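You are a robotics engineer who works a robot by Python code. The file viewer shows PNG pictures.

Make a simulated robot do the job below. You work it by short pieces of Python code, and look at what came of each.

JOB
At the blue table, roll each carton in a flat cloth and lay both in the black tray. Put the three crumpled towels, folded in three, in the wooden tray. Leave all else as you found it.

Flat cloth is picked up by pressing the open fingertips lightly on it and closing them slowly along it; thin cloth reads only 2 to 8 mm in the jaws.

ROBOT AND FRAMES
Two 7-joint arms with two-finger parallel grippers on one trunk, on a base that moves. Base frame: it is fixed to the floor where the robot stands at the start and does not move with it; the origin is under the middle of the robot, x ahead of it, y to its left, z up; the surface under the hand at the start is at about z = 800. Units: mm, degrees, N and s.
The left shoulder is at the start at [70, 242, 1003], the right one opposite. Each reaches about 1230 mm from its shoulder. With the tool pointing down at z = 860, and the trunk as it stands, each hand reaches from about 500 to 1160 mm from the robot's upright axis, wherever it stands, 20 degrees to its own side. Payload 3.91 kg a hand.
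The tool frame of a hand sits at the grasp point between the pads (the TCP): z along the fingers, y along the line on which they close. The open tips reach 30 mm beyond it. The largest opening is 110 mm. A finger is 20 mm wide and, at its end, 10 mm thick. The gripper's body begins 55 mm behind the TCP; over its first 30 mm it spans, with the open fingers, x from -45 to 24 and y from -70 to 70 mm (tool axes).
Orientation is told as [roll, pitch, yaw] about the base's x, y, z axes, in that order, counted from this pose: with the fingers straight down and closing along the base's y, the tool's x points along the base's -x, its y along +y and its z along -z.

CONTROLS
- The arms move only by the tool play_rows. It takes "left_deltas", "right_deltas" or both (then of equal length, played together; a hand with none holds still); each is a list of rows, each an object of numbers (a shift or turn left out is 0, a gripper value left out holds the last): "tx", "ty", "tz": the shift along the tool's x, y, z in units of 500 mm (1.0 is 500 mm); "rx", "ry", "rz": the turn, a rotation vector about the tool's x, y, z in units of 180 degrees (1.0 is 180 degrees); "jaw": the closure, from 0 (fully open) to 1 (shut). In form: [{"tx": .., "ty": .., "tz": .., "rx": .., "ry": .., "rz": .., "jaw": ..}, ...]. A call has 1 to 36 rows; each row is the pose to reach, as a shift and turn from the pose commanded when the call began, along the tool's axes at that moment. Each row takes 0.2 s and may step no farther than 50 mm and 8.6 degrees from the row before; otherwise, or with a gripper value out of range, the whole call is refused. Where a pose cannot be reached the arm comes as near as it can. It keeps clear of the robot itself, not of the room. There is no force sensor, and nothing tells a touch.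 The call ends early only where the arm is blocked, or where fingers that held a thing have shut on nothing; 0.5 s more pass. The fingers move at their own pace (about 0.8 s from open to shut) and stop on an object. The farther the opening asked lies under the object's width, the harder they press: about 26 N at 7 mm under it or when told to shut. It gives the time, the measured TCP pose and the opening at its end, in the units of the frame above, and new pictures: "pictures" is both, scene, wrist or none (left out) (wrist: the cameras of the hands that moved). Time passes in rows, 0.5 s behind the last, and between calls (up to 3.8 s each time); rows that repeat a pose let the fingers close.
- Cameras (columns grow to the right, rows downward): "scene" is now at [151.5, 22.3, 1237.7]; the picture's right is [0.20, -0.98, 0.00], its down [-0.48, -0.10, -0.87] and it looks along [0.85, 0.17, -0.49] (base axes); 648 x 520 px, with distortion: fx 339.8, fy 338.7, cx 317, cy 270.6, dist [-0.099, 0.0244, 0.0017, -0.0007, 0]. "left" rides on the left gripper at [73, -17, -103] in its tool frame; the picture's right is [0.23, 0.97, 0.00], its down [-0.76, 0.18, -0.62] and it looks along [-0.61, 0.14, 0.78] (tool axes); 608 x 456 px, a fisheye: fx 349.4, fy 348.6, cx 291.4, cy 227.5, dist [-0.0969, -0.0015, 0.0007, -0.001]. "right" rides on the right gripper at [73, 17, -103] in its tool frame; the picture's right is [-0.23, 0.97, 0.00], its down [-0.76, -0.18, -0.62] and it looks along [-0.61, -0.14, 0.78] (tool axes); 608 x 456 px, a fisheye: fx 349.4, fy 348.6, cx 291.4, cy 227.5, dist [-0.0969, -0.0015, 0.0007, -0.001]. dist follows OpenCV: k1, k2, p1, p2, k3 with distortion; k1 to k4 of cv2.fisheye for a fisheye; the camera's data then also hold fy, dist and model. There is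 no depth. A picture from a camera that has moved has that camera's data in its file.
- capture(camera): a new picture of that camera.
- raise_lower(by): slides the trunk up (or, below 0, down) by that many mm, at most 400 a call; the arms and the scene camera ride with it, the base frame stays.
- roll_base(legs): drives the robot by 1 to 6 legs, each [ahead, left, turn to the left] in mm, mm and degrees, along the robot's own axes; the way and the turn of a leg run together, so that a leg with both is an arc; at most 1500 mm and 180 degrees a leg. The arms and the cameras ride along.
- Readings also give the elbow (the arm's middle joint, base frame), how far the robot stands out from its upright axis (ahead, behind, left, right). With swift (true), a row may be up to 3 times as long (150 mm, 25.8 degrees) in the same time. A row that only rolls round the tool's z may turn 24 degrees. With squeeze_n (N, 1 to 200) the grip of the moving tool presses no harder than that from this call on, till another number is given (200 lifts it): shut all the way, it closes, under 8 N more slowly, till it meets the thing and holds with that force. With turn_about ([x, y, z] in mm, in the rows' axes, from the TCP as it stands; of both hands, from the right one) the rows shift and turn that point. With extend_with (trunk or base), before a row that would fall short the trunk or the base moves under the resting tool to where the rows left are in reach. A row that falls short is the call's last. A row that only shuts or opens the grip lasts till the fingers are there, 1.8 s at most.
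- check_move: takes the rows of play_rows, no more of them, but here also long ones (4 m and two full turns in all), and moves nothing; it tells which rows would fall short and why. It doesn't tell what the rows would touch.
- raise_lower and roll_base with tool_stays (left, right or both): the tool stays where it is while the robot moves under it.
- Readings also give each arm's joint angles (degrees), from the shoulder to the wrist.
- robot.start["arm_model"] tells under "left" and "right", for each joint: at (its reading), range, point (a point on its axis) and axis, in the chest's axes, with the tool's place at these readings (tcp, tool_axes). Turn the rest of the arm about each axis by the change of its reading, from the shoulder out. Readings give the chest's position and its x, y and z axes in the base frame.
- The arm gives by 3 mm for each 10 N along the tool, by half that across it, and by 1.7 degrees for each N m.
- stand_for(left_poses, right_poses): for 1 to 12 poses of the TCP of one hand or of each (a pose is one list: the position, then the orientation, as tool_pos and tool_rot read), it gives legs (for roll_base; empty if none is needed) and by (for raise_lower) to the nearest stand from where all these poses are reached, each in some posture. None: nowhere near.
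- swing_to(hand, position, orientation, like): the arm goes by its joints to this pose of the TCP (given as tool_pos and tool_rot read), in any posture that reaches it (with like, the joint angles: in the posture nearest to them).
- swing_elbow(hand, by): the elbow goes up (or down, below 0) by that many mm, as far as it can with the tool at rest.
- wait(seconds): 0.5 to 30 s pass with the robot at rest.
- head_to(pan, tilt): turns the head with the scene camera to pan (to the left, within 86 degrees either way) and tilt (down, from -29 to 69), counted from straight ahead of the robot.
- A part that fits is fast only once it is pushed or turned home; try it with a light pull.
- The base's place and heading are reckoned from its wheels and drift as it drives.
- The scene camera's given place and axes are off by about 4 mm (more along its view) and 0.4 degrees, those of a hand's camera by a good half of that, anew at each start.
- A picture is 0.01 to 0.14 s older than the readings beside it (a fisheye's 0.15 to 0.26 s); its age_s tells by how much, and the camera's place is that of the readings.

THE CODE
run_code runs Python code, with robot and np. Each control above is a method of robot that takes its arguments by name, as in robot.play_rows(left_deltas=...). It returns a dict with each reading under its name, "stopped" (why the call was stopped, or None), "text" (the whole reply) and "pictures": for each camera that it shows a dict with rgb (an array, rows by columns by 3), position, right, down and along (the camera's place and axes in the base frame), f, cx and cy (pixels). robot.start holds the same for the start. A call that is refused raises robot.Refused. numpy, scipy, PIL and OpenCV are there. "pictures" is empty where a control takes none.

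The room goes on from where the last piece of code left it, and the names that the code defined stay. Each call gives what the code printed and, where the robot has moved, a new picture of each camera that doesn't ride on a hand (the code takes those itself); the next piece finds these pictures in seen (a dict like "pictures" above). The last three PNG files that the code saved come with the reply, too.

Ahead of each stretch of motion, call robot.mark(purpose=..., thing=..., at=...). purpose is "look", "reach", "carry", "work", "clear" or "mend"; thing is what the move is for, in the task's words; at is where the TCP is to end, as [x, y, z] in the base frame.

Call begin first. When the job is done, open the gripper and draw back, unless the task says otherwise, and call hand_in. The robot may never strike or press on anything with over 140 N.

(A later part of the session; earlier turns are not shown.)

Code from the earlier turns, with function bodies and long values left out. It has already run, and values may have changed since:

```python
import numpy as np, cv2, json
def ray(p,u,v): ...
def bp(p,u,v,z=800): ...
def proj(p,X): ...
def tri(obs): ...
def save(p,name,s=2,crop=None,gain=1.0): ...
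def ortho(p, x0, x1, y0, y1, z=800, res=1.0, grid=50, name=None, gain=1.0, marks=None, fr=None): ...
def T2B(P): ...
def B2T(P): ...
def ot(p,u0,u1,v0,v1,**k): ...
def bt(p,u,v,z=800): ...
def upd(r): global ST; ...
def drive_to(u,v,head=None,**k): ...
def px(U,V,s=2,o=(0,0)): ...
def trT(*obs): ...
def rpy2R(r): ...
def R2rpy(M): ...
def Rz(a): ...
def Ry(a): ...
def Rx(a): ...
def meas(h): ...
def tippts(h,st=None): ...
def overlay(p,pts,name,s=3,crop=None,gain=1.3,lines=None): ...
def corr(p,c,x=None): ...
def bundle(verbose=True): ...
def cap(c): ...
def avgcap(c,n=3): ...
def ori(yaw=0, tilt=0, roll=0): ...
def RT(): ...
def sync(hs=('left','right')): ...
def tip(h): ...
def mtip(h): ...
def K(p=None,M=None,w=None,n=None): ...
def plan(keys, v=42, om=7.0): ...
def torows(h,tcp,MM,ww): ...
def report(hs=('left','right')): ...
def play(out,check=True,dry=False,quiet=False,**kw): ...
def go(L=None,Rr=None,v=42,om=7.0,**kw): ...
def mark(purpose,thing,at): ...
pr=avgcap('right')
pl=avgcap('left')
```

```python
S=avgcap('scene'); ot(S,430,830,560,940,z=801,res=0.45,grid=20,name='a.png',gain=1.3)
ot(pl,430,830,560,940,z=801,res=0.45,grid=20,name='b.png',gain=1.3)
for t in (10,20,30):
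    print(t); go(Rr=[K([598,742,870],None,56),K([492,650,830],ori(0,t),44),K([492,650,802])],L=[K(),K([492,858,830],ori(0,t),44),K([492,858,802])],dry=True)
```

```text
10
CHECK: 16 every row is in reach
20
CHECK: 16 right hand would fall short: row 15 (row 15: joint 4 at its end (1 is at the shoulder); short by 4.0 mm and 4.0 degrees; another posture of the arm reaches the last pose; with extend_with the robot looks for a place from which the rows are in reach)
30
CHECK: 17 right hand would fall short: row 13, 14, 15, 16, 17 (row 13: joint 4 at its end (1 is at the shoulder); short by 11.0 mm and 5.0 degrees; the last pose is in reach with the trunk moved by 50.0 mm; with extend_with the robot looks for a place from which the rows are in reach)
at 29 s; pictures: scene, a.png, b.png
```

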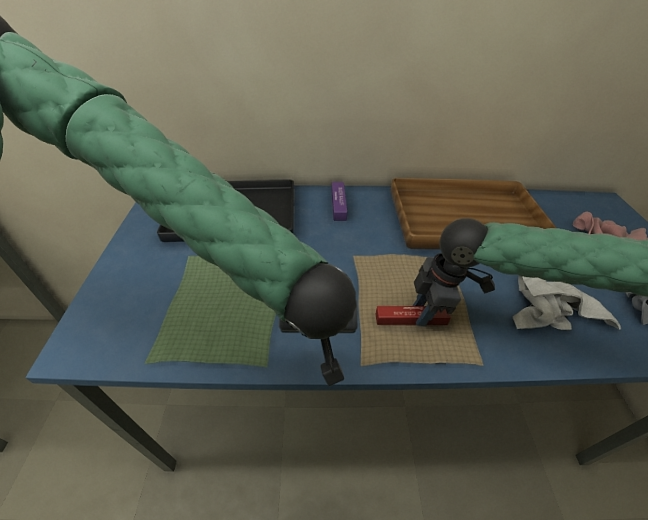

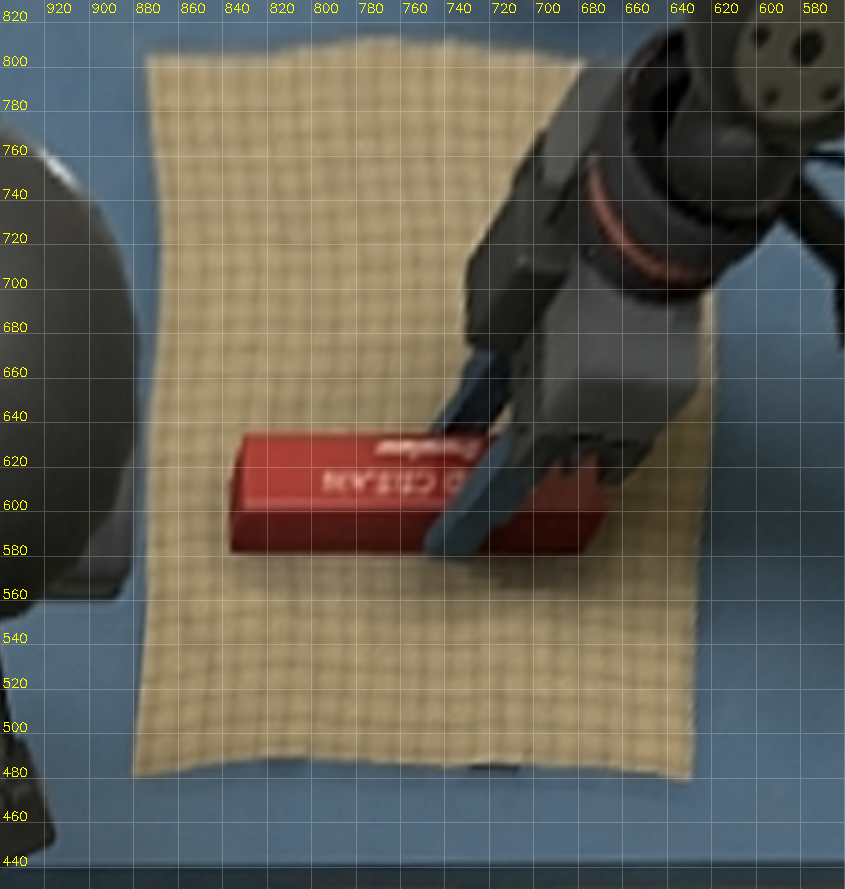

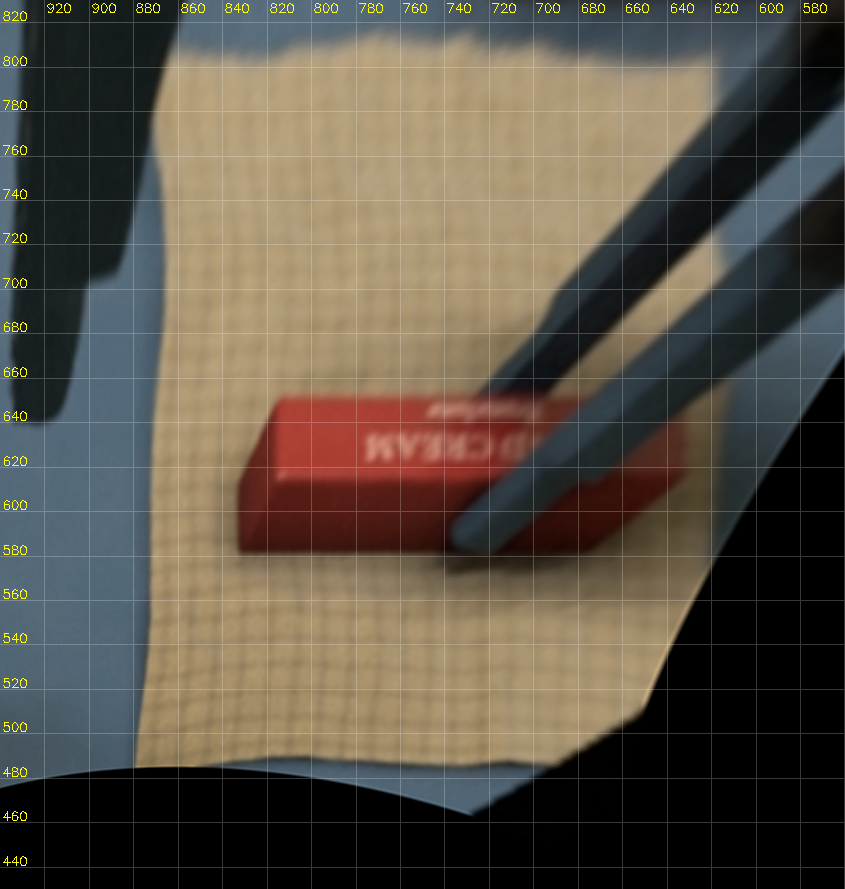

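```python
mark('clear','red carton',[597,742,882])
go(Rr=[K(w=54,n=2)],quiet=True)
upd(robot.raise_lower(by=70)); sync(); report()
def low(M): # how far the lowest tip corner hangs below the tip point (shut fingers)
    return 10*abs(M[2,0])
MP=ori(0,22); 
mark('reach','near corners of the tan cloth',[492,660,815])
go(Rr=[K([535,685,880],ori(40,16),42),K([497,660,835],MP,34),K([495,660,812+low(MP)],n=2)],
   L=[K([500,905,915],ori(0,24),40),K([498,852,840],MP,34),K([496,850,812+low(MP)],n=2)])
pl=avgcap('left'); pr=avgcap('right'); save(pl,'l.png',gain=1.2); save(pr,'r.png',gain=1.2)
```

```text
left tip [499.  964.1 985.8] err [-0.  0.  0.] rot err 0.0 w 47.1 q [ 108   21 -119  142   57  -78  126] elbow [ 557. 1378. 1414.]
right tip [596.9 741.2 882.1] err [0. 0. 0.] rot err 0.0 w 54.2 q [ 77  61 -96 125  79 -70 -25] elbow [ 356.  273. 1205.]
rows 16 clock 35.2
left tip [494.6 851.1 816.4] err [-1.4  1.1  0.6] rot err 0.5 w 35.0 q [  92    6 -123  124   52  -75  129] elbow [ 602. 1241. 1271.]
right tip [494.8 659.9 816.5] err [-0.2 -0.1  0.8] rot err 0.2 w 33.1 q [ 60  74 -97 140  33 -70  80] elbow [ 232.  219. 1176.]
at 35 s; pictures: scene, l.png, r.png
```

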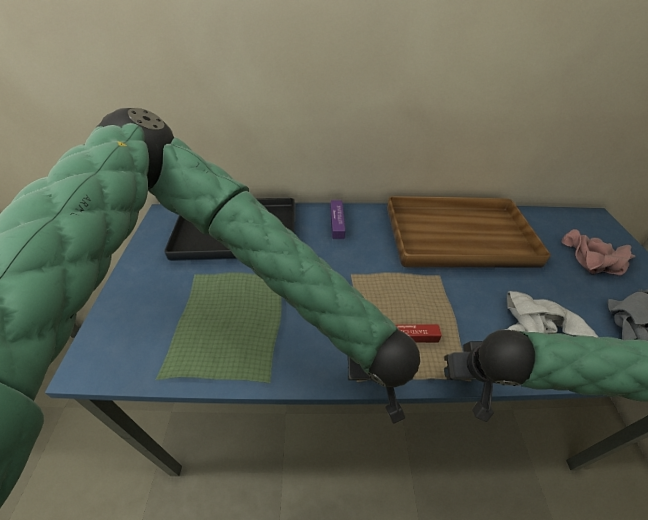

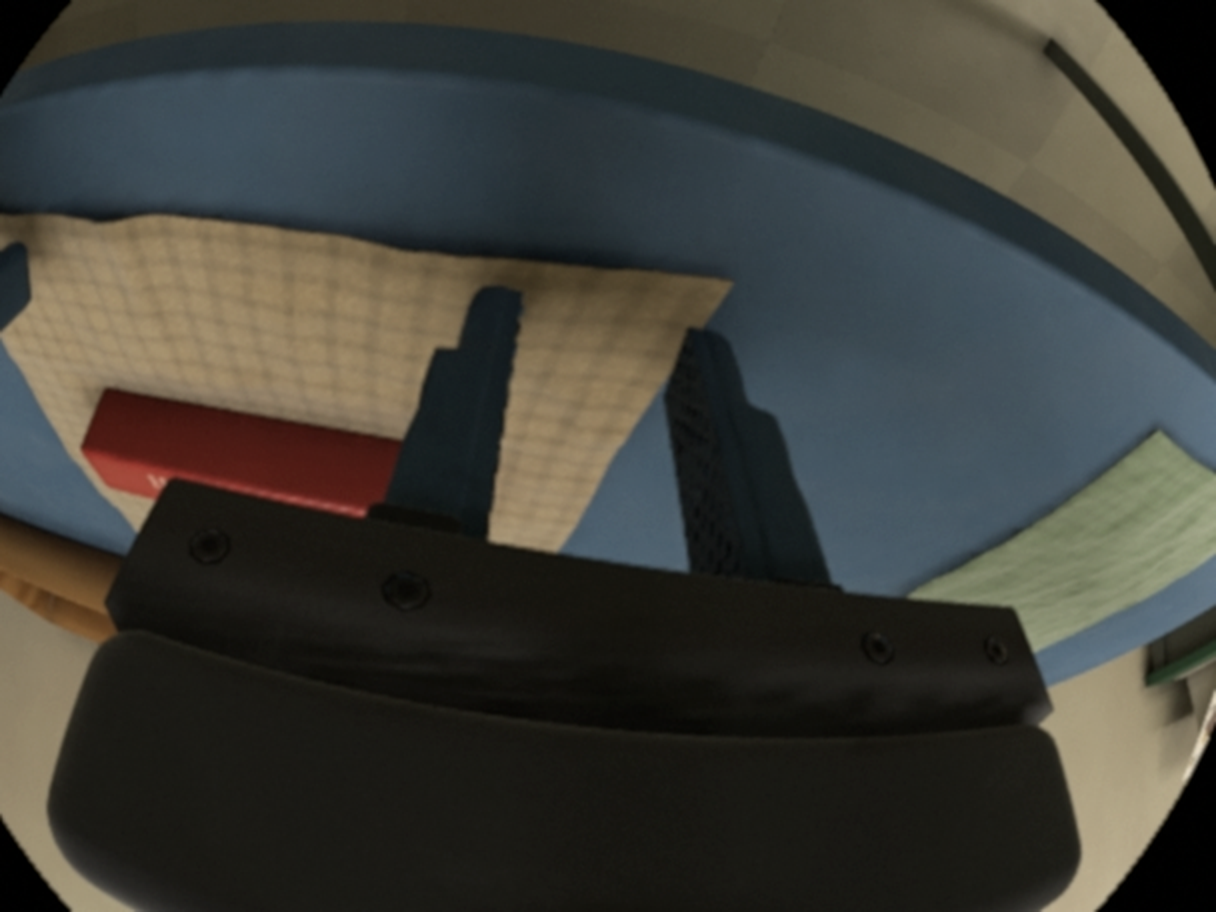

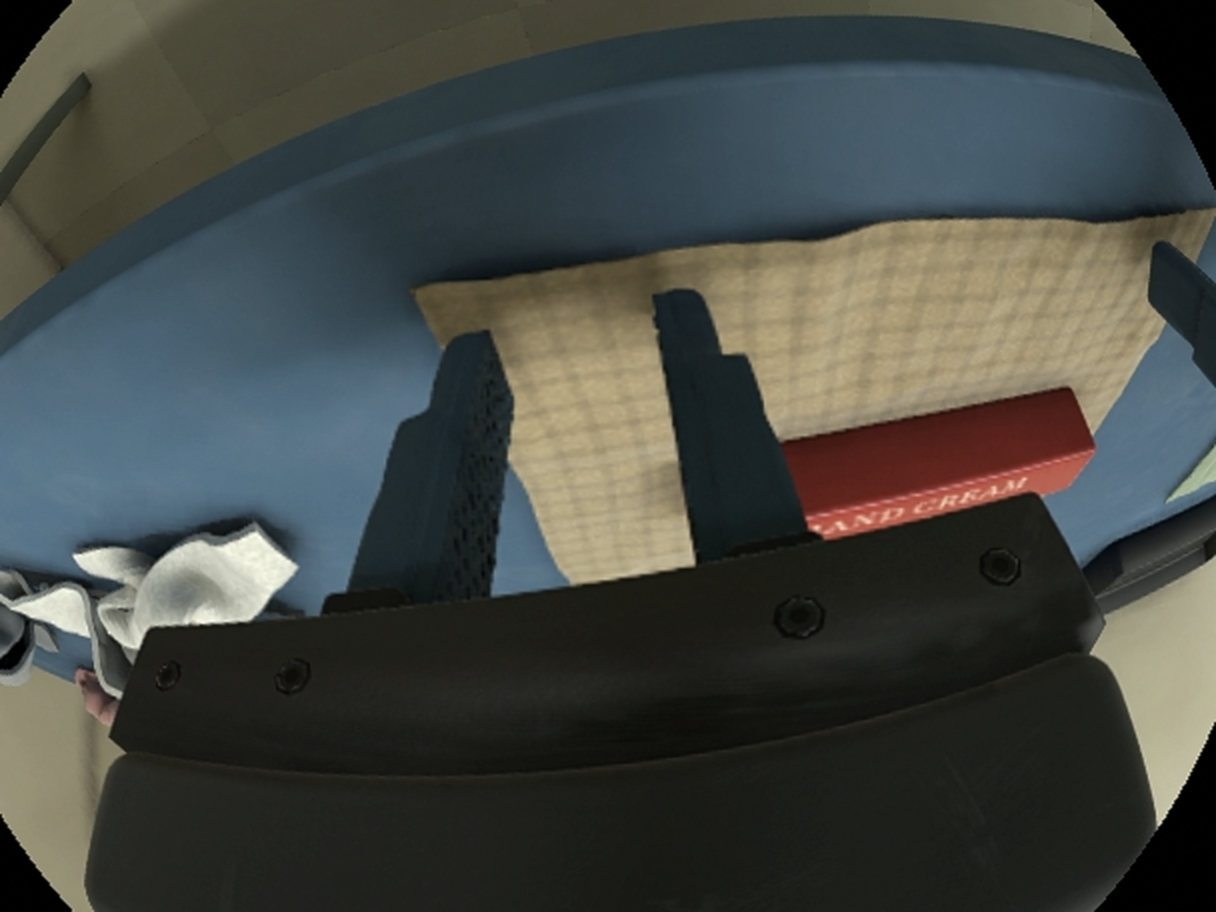

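```python
print('L corner',bt(pl,*px(733,283),801).round(1),'R corner',bt(pr,*px(414,290),801).round(1))
print('edge at L', bt(pl,*px(500,258),801).round(1),'edge at R',bt(pr,*px(680,248),801).round(1))
print('carton rear bottom R end', bt(pl,*px(105,389),802).round(1),'L end',bt(pr,*px(1072,388),802).round(1))
print('table edge',bt(pl,*px(500,88),800).round(1),bt(pr,*px(700,78),800).round(1))
go(Rr=[K([497,659,799.0+low(MP)],n=3),K(n=1)],L=[K([499,849,799.0+low(MP)],n=3),K(n=1)])
```

```text
L corner [481.3 878.9 801. ] R corner [480.  626.6 801. ]
edge at L [489.1 826.7 801. ] edge at R [485.3 685.  801. ]
carton rear bottom R end [580.1 678.4 802. ] L end [579.  832.1 802. ]
table edge [444.2 820.5 800. ] [443.1 694.2 800. ]
rows 4 clock 36.7
left tip [498.5 849.6 805. ] err [-0.5  0.6  2.2] rot err 0.2 w 32.0 q [  91    6 -124  123   51  -74  128] elbow [ 602. 1242. 1261.]
right tip [496.6 659.4 805.5] err [-0.4  0.4  2.8] rot err 0.2 w 33.1 q [ 59  73 -97 139  32 -69  80] elbow [ 233.  220. 1172.]
at 37 s; pictures: scene
```

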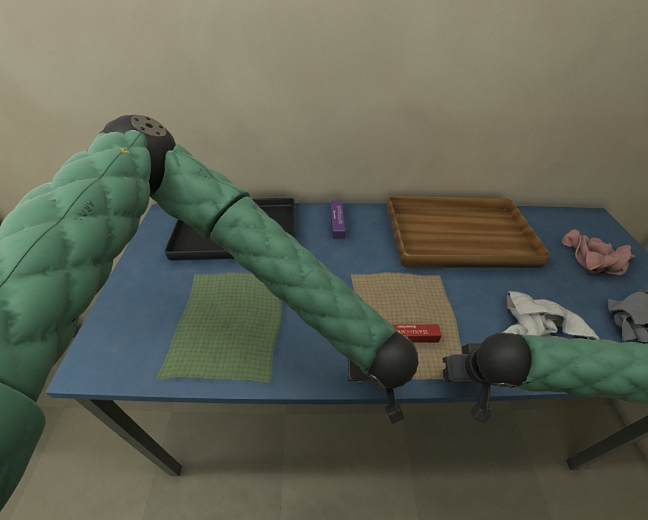

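```python
mark('work','pinch the near corners of the tan cloth',[497,672,803])
z=799.3+low(MP)
go(Rr=[K([497,671,z],None,0,n=7),K(n=2),K([503,671,830],n=3)],L=[K([499,837,z],None,0,n=7),K(n=2),K([505,837,830],n=3)],squeeze_n=200)
pl=avgcap('left'); pr=avgcap('right'); save(pl,'l.png',gain=1.2); save(pr,'r.png',gain=1.2)
```

```text
rows 12 clock 39.9
left tip [504.6 837.  830.8] err [-0.4  0.   0.8] rot err 0.4 w 1.7 q [  93    5 -122  123   54  -75  128] elbow [ 603. 1235. 1281.]
right tip [502.7 671.  831.2] err [-0.3 -0.   1.2] rot err 0.2 w 7.4 q [ 62  73 -96 141  35 -71  80] elbow [ 243.  223. 1175.]
at 40 s; pictures: scene, l.png, r.png
```

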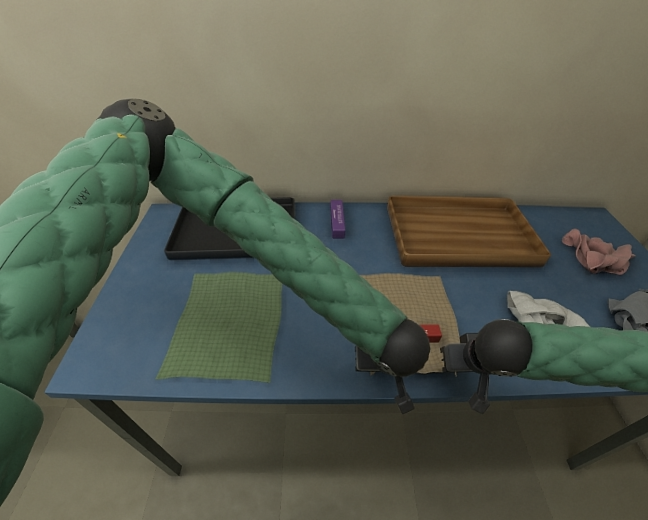

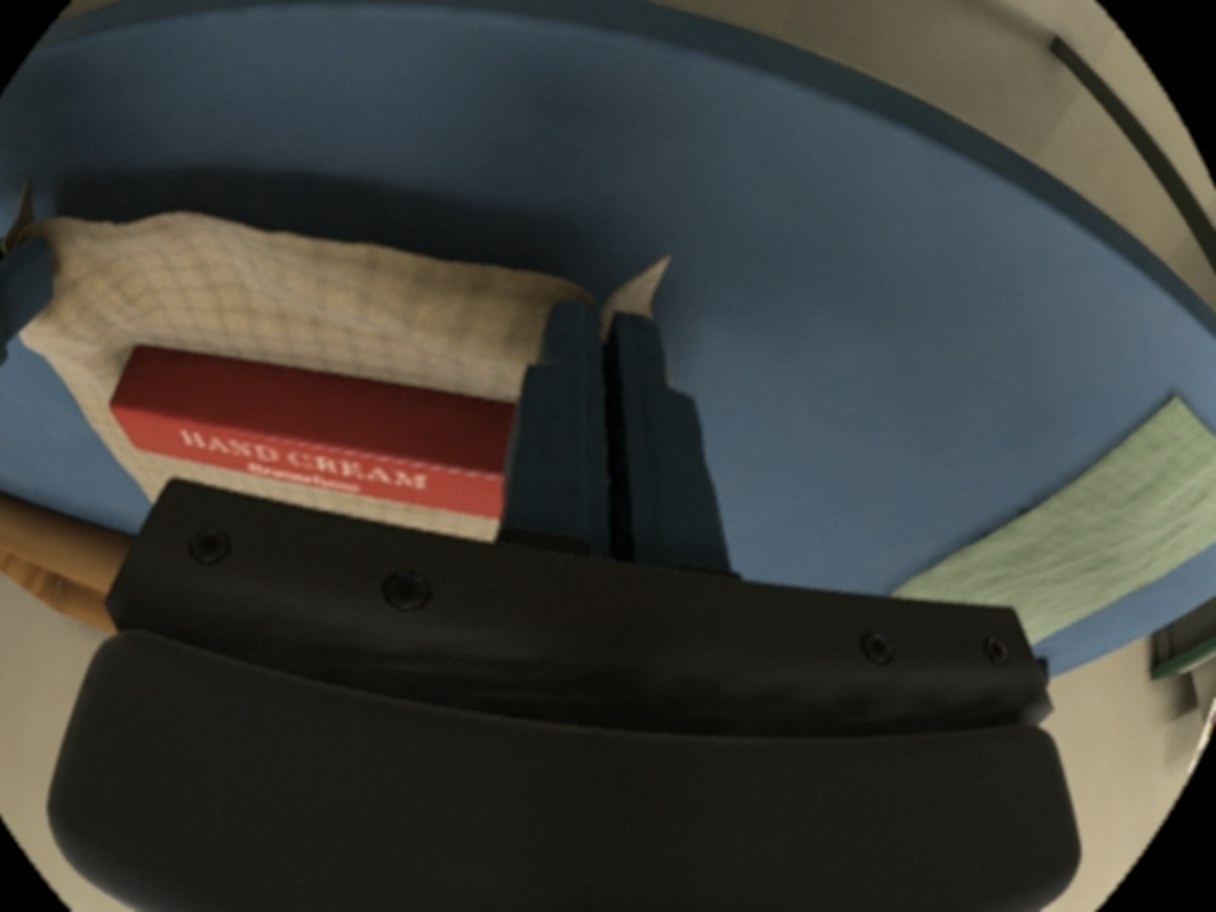

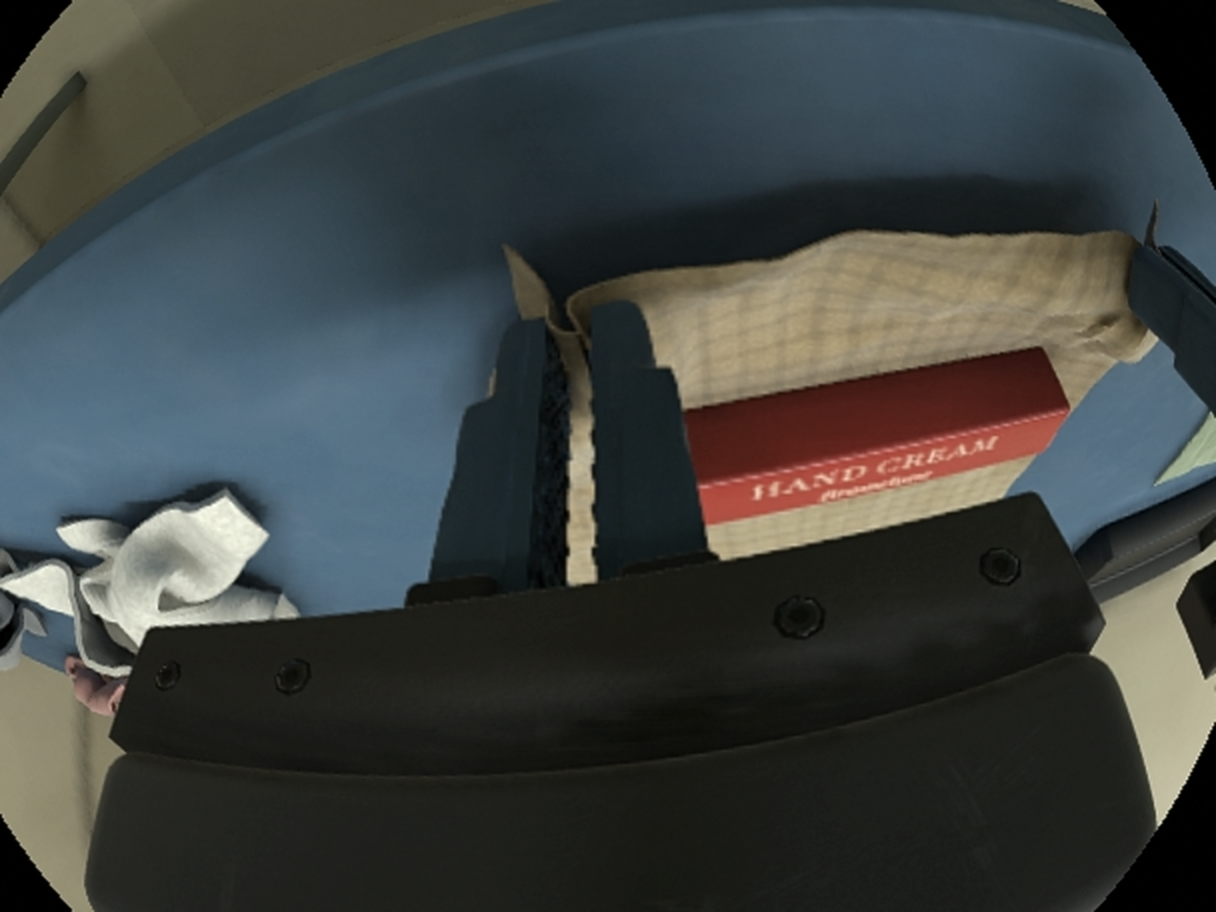

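```python
mark('work','fold the tan cloth over the red carton',[629,671,813])
arc=[(535,862,13),(575,879,1),(612,869,-11),(630,845,-20),(629,813,-25)]
go(Rr=[K([u,670,z],ori(0,t),n=2) for u,z,t in arc],L=[K([u+1,838,z],ori(0,t),n=2) for u,z,t in arc])
pl=avgcap('left'); pr=avgcap('right'); save(pl,'l.png',gain=1.2); save(pr,'r.png',gain=1.2)
S=avgcap('scene'); save(S,'a.png',s=6,crop=(330,250,490,400),gain=1.3)
```

```text
rows 10 clock 42.4
left tip [630.3 837.9 830.3] err [ 0.3 -0.1 17.3] rot err 0.6 w 1.7 q [  84   12 -109   89  110  -76   71] elbow [ 593. 1292. 1208.]
right tip [629.5 671.5 827.6] err [ 0.5  1.5 14.6] rot err 0.6 w 6.8 q [ 70  54 -91 104  94 -92  50] elbow [ 395.  312. 1158.]
at 43 s; pictures: scene, l.png, r.png, a.png
```

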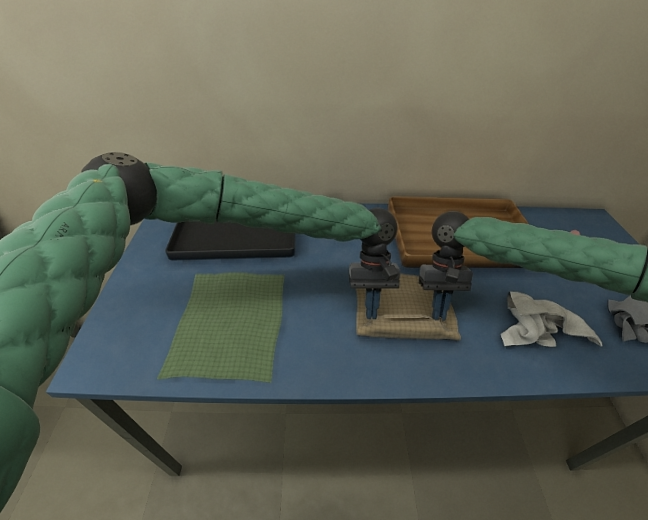

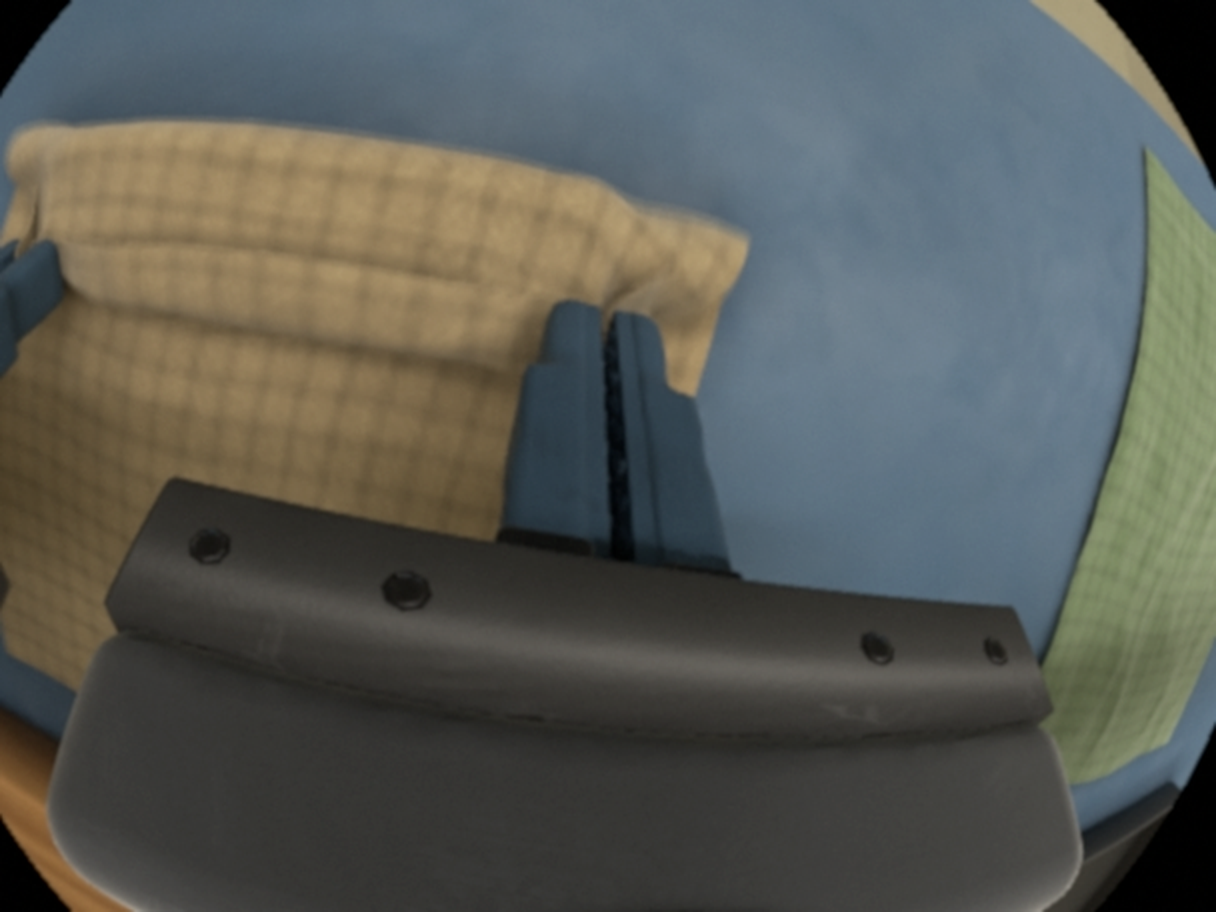

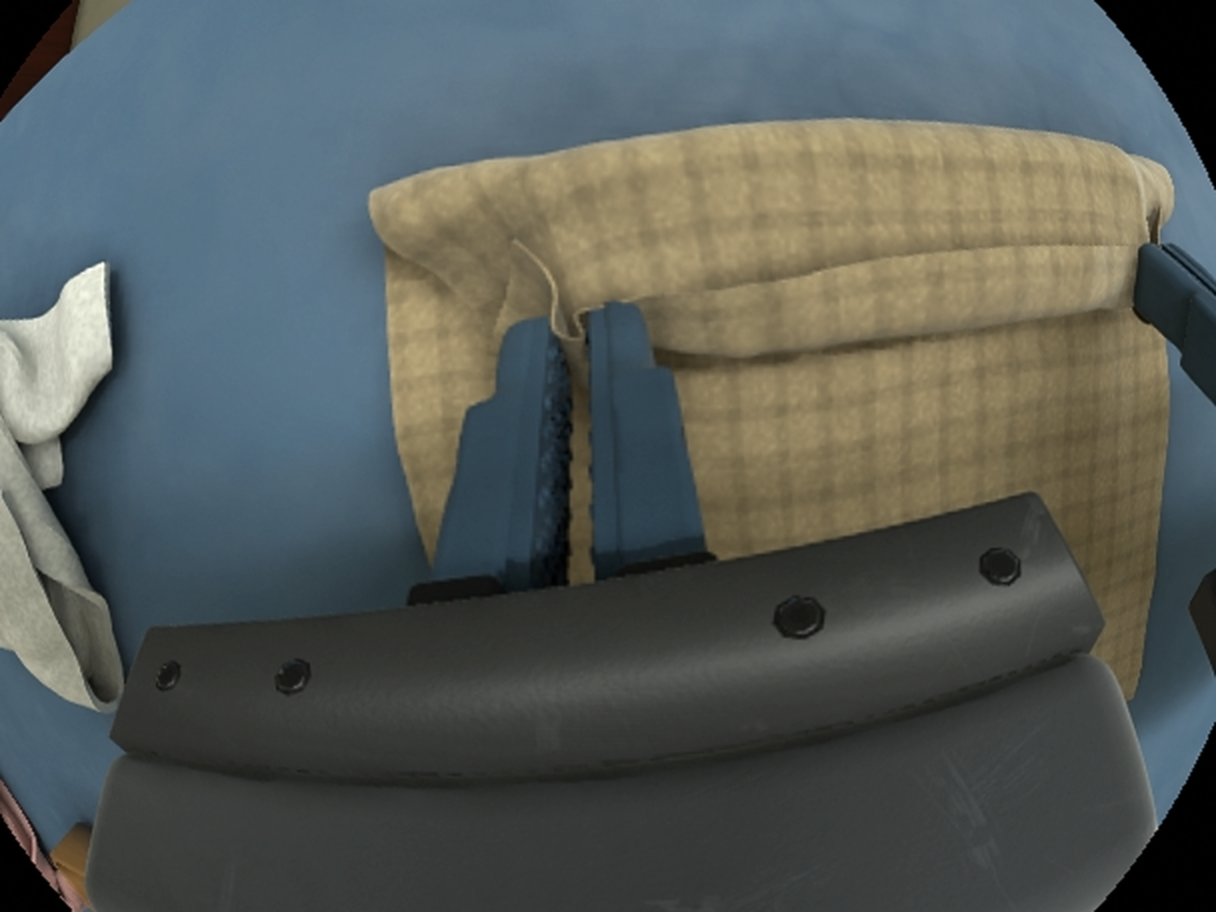

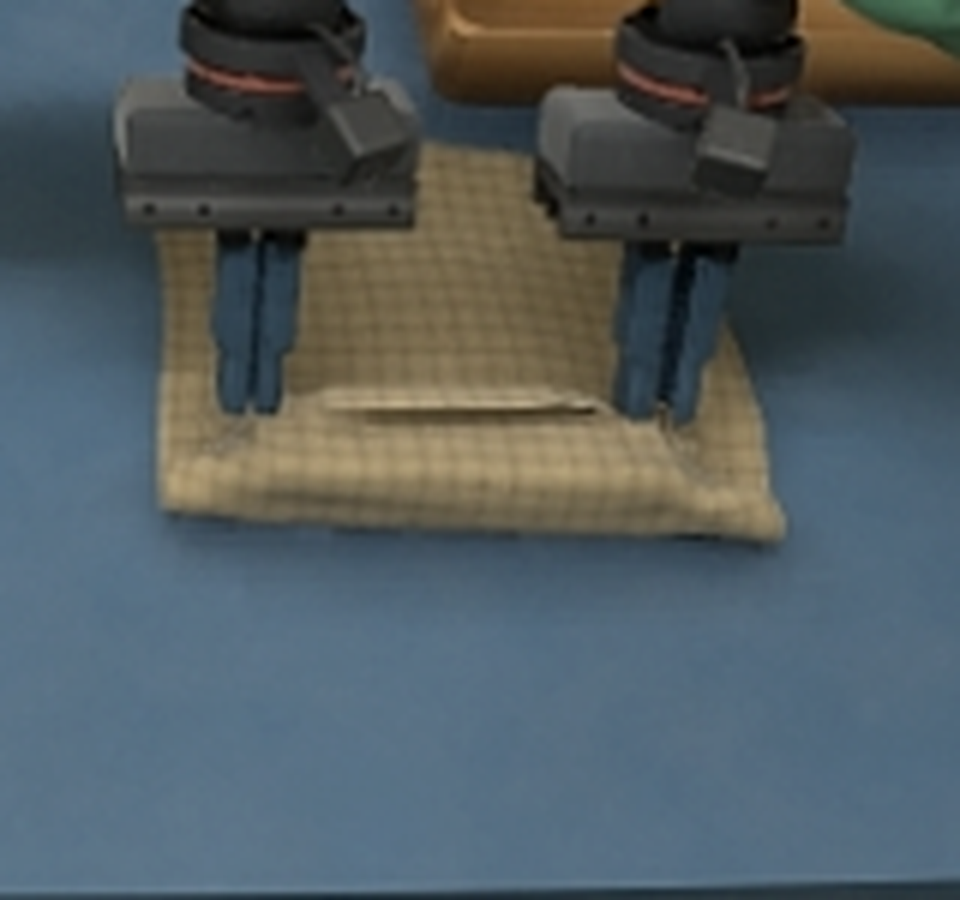

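```python
o=(330,250)
for n,q,z in [('rear bottom L',(260,518),802),('rear bottom M',(480,532),802),('rear bottom R',(690,536),802),('rear top M',(480,478),830),('edge M',(480,408),835)]: print(n,bt(S,*px(*q,6,o),z).round())
ot(S,500,830,590,920,z=830,res=0.4,grid=20,name='a.png',gain=1.3,marks=[mtip('left'),mtip('right')])
ot(pr,540,720,590,920,z=830,res=0.3,grid=20,name='r.png',gain=1.3,marks=[mtip('left'),mtip('right')])
ot(pl,540,720,590,920,z=830,res=0.3,grid=20,name='l.png',gain=1.3,marks=[mtip('left'),mtip('right')]);
```

```text
rear bottom L [597. 835. 802.]
rear bottom M [591. 748. 802.]
rear bottom R [588. 663. 802.]
rear top M [597. 753. 830.]
edge M [627. 748. 835.]
at 43 s; pictures: a.png, r.png, l.png
```

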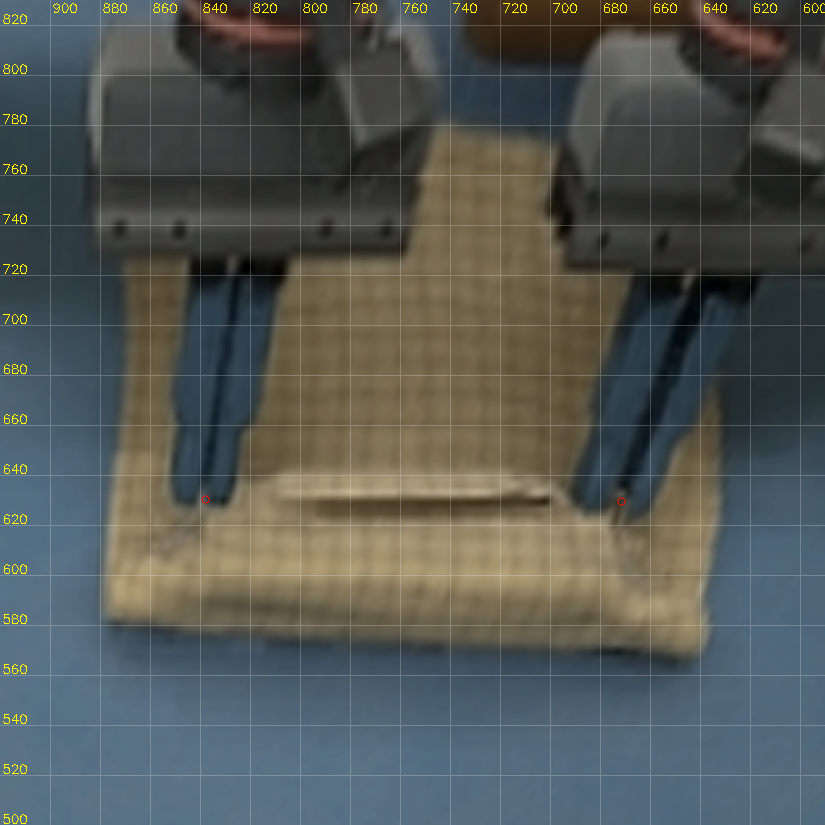

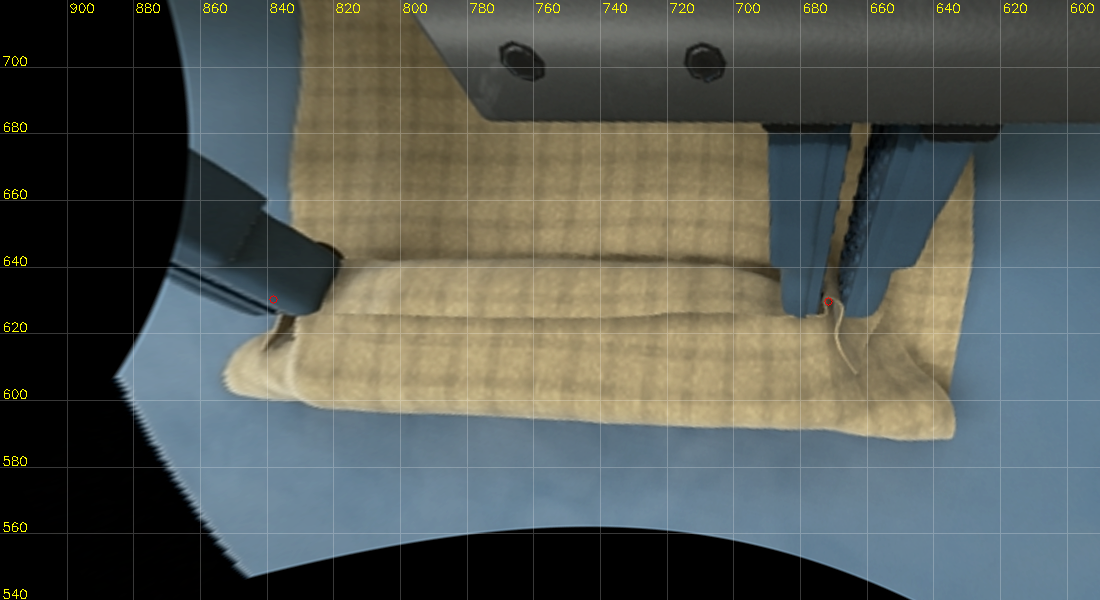

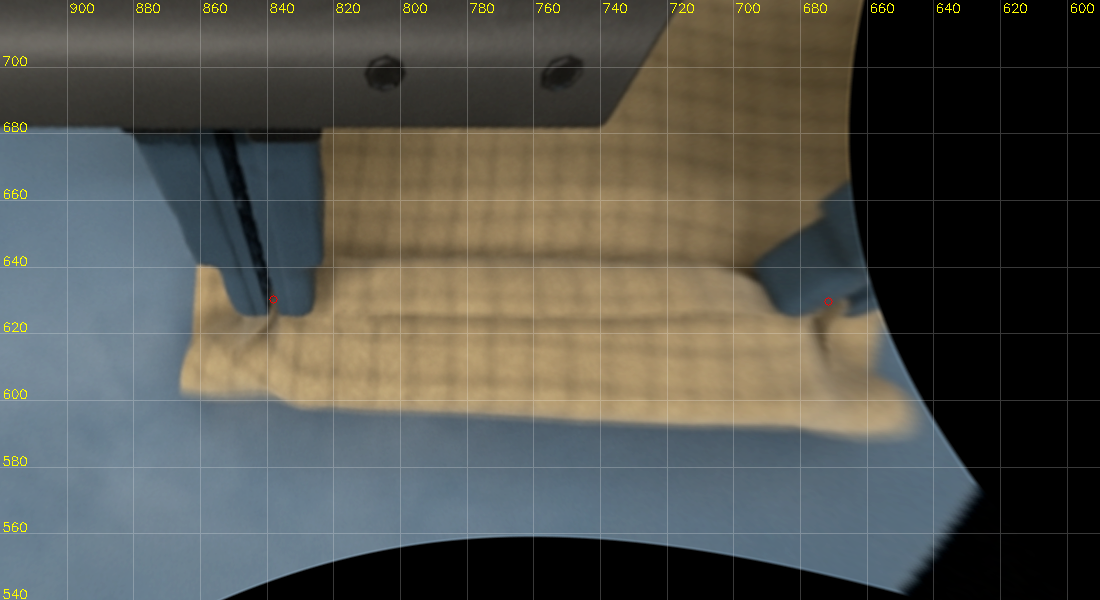

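```python
mark('clear','flap of the tan cloth',[660,664,865])
go(Rr=[K([632,669,836],n=2),K([636,664,835],None,24,n=3),K([660,660,842],None,28,n=2),K([665,660,875],ori(0,-20),n=2)],
   L=[K([633,839,838],n=2),K([637,844,837],None,24,n=3),K([661,848,844],None,28,n=2),K([666,848,875],ori(0,-20),n=2)])
def look(u0=540,u1=760,v0=590,v1=920,z=830,res=0.3,cams=('left','right'),gain=1.3):
    global pl,pr
    if 'left' in cams: pl=avgcap('left'); ot(pl,u0,u1,v0,v1,z=z,res=res,grid=20,name='l.png',gain=gain)
    if 'right' in cams: pr=avgcap('right'); ot(pr,u0,u1,v0,v1,z=z,res=res,grid=20,name='r.png',gain=gain)
look()
S=avgcap('scene'); save(S,'a.png',s=6,crop=(330,250,490,400),gain=1.3)
```

```text
rows 9 clock 45.0
left tip [664.4 848.6 875.8] err [-1.6  0.6  0.8] rot err 0.2 w 27.6 q [  89   13 -108   91  108  -77   72] elbow [ 595. 1306. 1249.]
right tip [664.5 660.  877. ] err [-0.5 -0.   2. ] rot err 0.2 w 27.8 q [ 74  56 -90 105  93 -93  50] elbow [ 394.  303. 1183.]
at 45 s; pictures: scene, l.png, r.png, a.png
```

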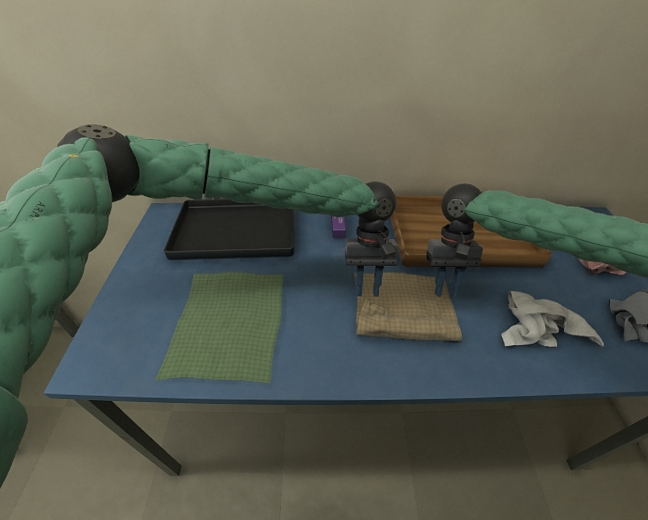

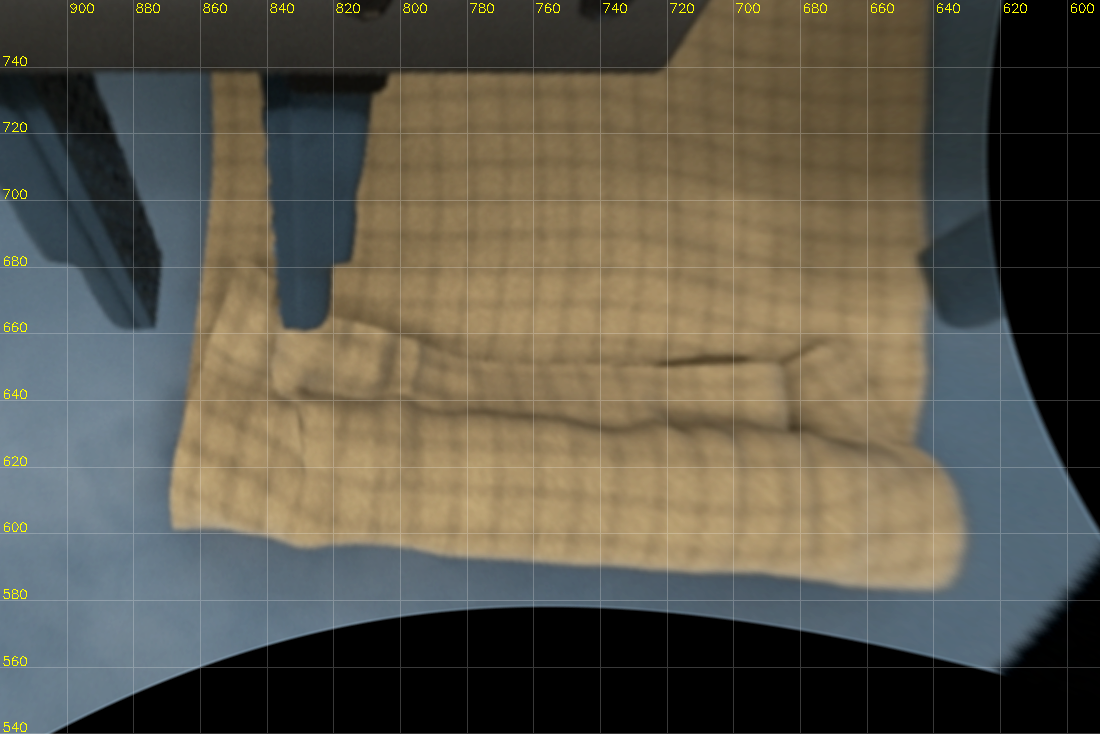

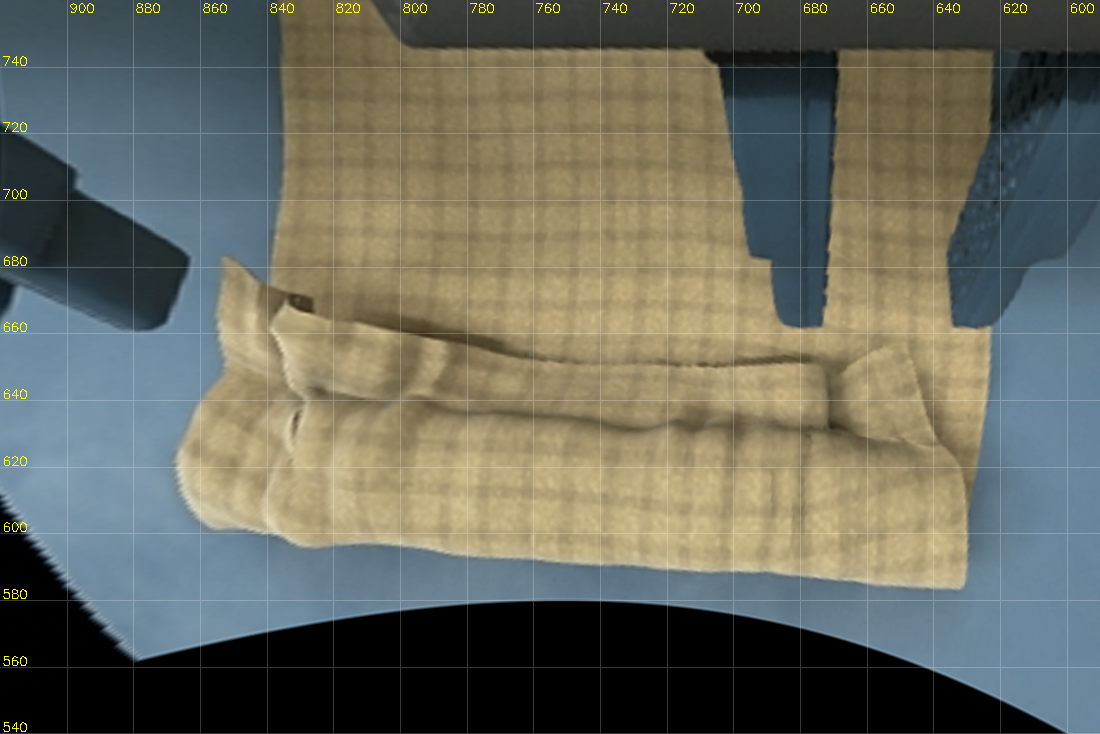

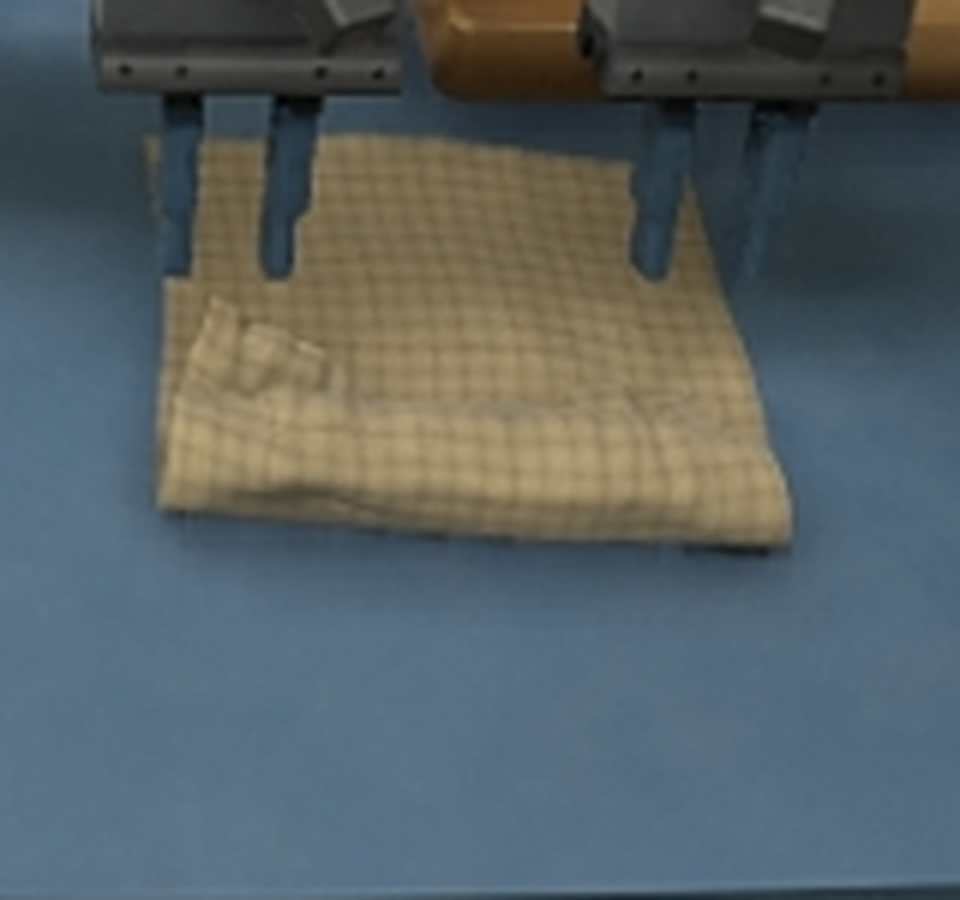

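```python
mark('reach','red carton in the tan cloth',[615,757,816])
go(Rr=[K([655,600,900],ori(35,0),50),K([630,540,905],ori(80,22),80),K([625,535,905],ori(90,25),90),K()],
   L=[K([645,810,890],ori(-40,-8),50),K([620,765,870],ori(-85,0),64),K([616,757,845],ori(-92.5,0),n=2),K([616,757,816],n=3)])
def up(p,name,s=2,crop=None,gain=1.25):
    q=dict(p); q['rgb']=p['rgb'][::-1,::-1].copy(); save(q,name,s=s,crop=crop,gain=gain)
pl=avgcap('left'); pr=avgcap('right'); up(pl,'l.png'); up(pr,'r.png')
def turnkeys(c,hh,hw,yaw0,yaw1,p0,c1,th=64,lift=6,n=8,zb=802):
    # c: roll centre now; hh,hw half height/width; p0 tips now; c1: (u,v) of centre at the end
    ks=[]; off=Rz(-yaw0)@(np.array(p0)-np.array(c))
    for f in np.linspace(0,1,n+1)[1:]:
        a=th*f; ar=np.radians(a); yw=yaw0+(yaw1-yaw0)*f
        z=zb+hh*np.cos(ar)+hw*np.sin(ar)+lift*min(1,f*1.6)
        cc=np.array([c[0]+(c1[0]-c[0])*f,c[1]+(c1[1]-c[1])*f,z])
        ks.append((cc+Rz(yw)@Ry(a)@off,Rz(yw)@Ry(a)))
    return ks
ks=turnkeys([616,757,818],16,18.5,-2.5,0,tip('left'),(625,755))
go(L=[K(p,M@ori(-90),n=1) for p,M in ks],om=8.4,dry=True)
```

```text
rows 19 clock 49.6
left tip [614.7 757.8 815.5] err [-1.3  0.8 -0.5] rot err 0.3 w 63.6 q [  87    4 -112   97   84  -68    2] elbow [ 602. 1224. 1234.]
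right tip [624.5 534.9 905.8] err [-0.5 -0.1  0.8] rot err 0.3 w 89.8 q [ 70  80 -86 113 103 -64 -63] elbow [ 195.  201. 1232.]
CHECK: 8 every row is in reach
at 50 s; pictures: scene, l.png, r.png
```

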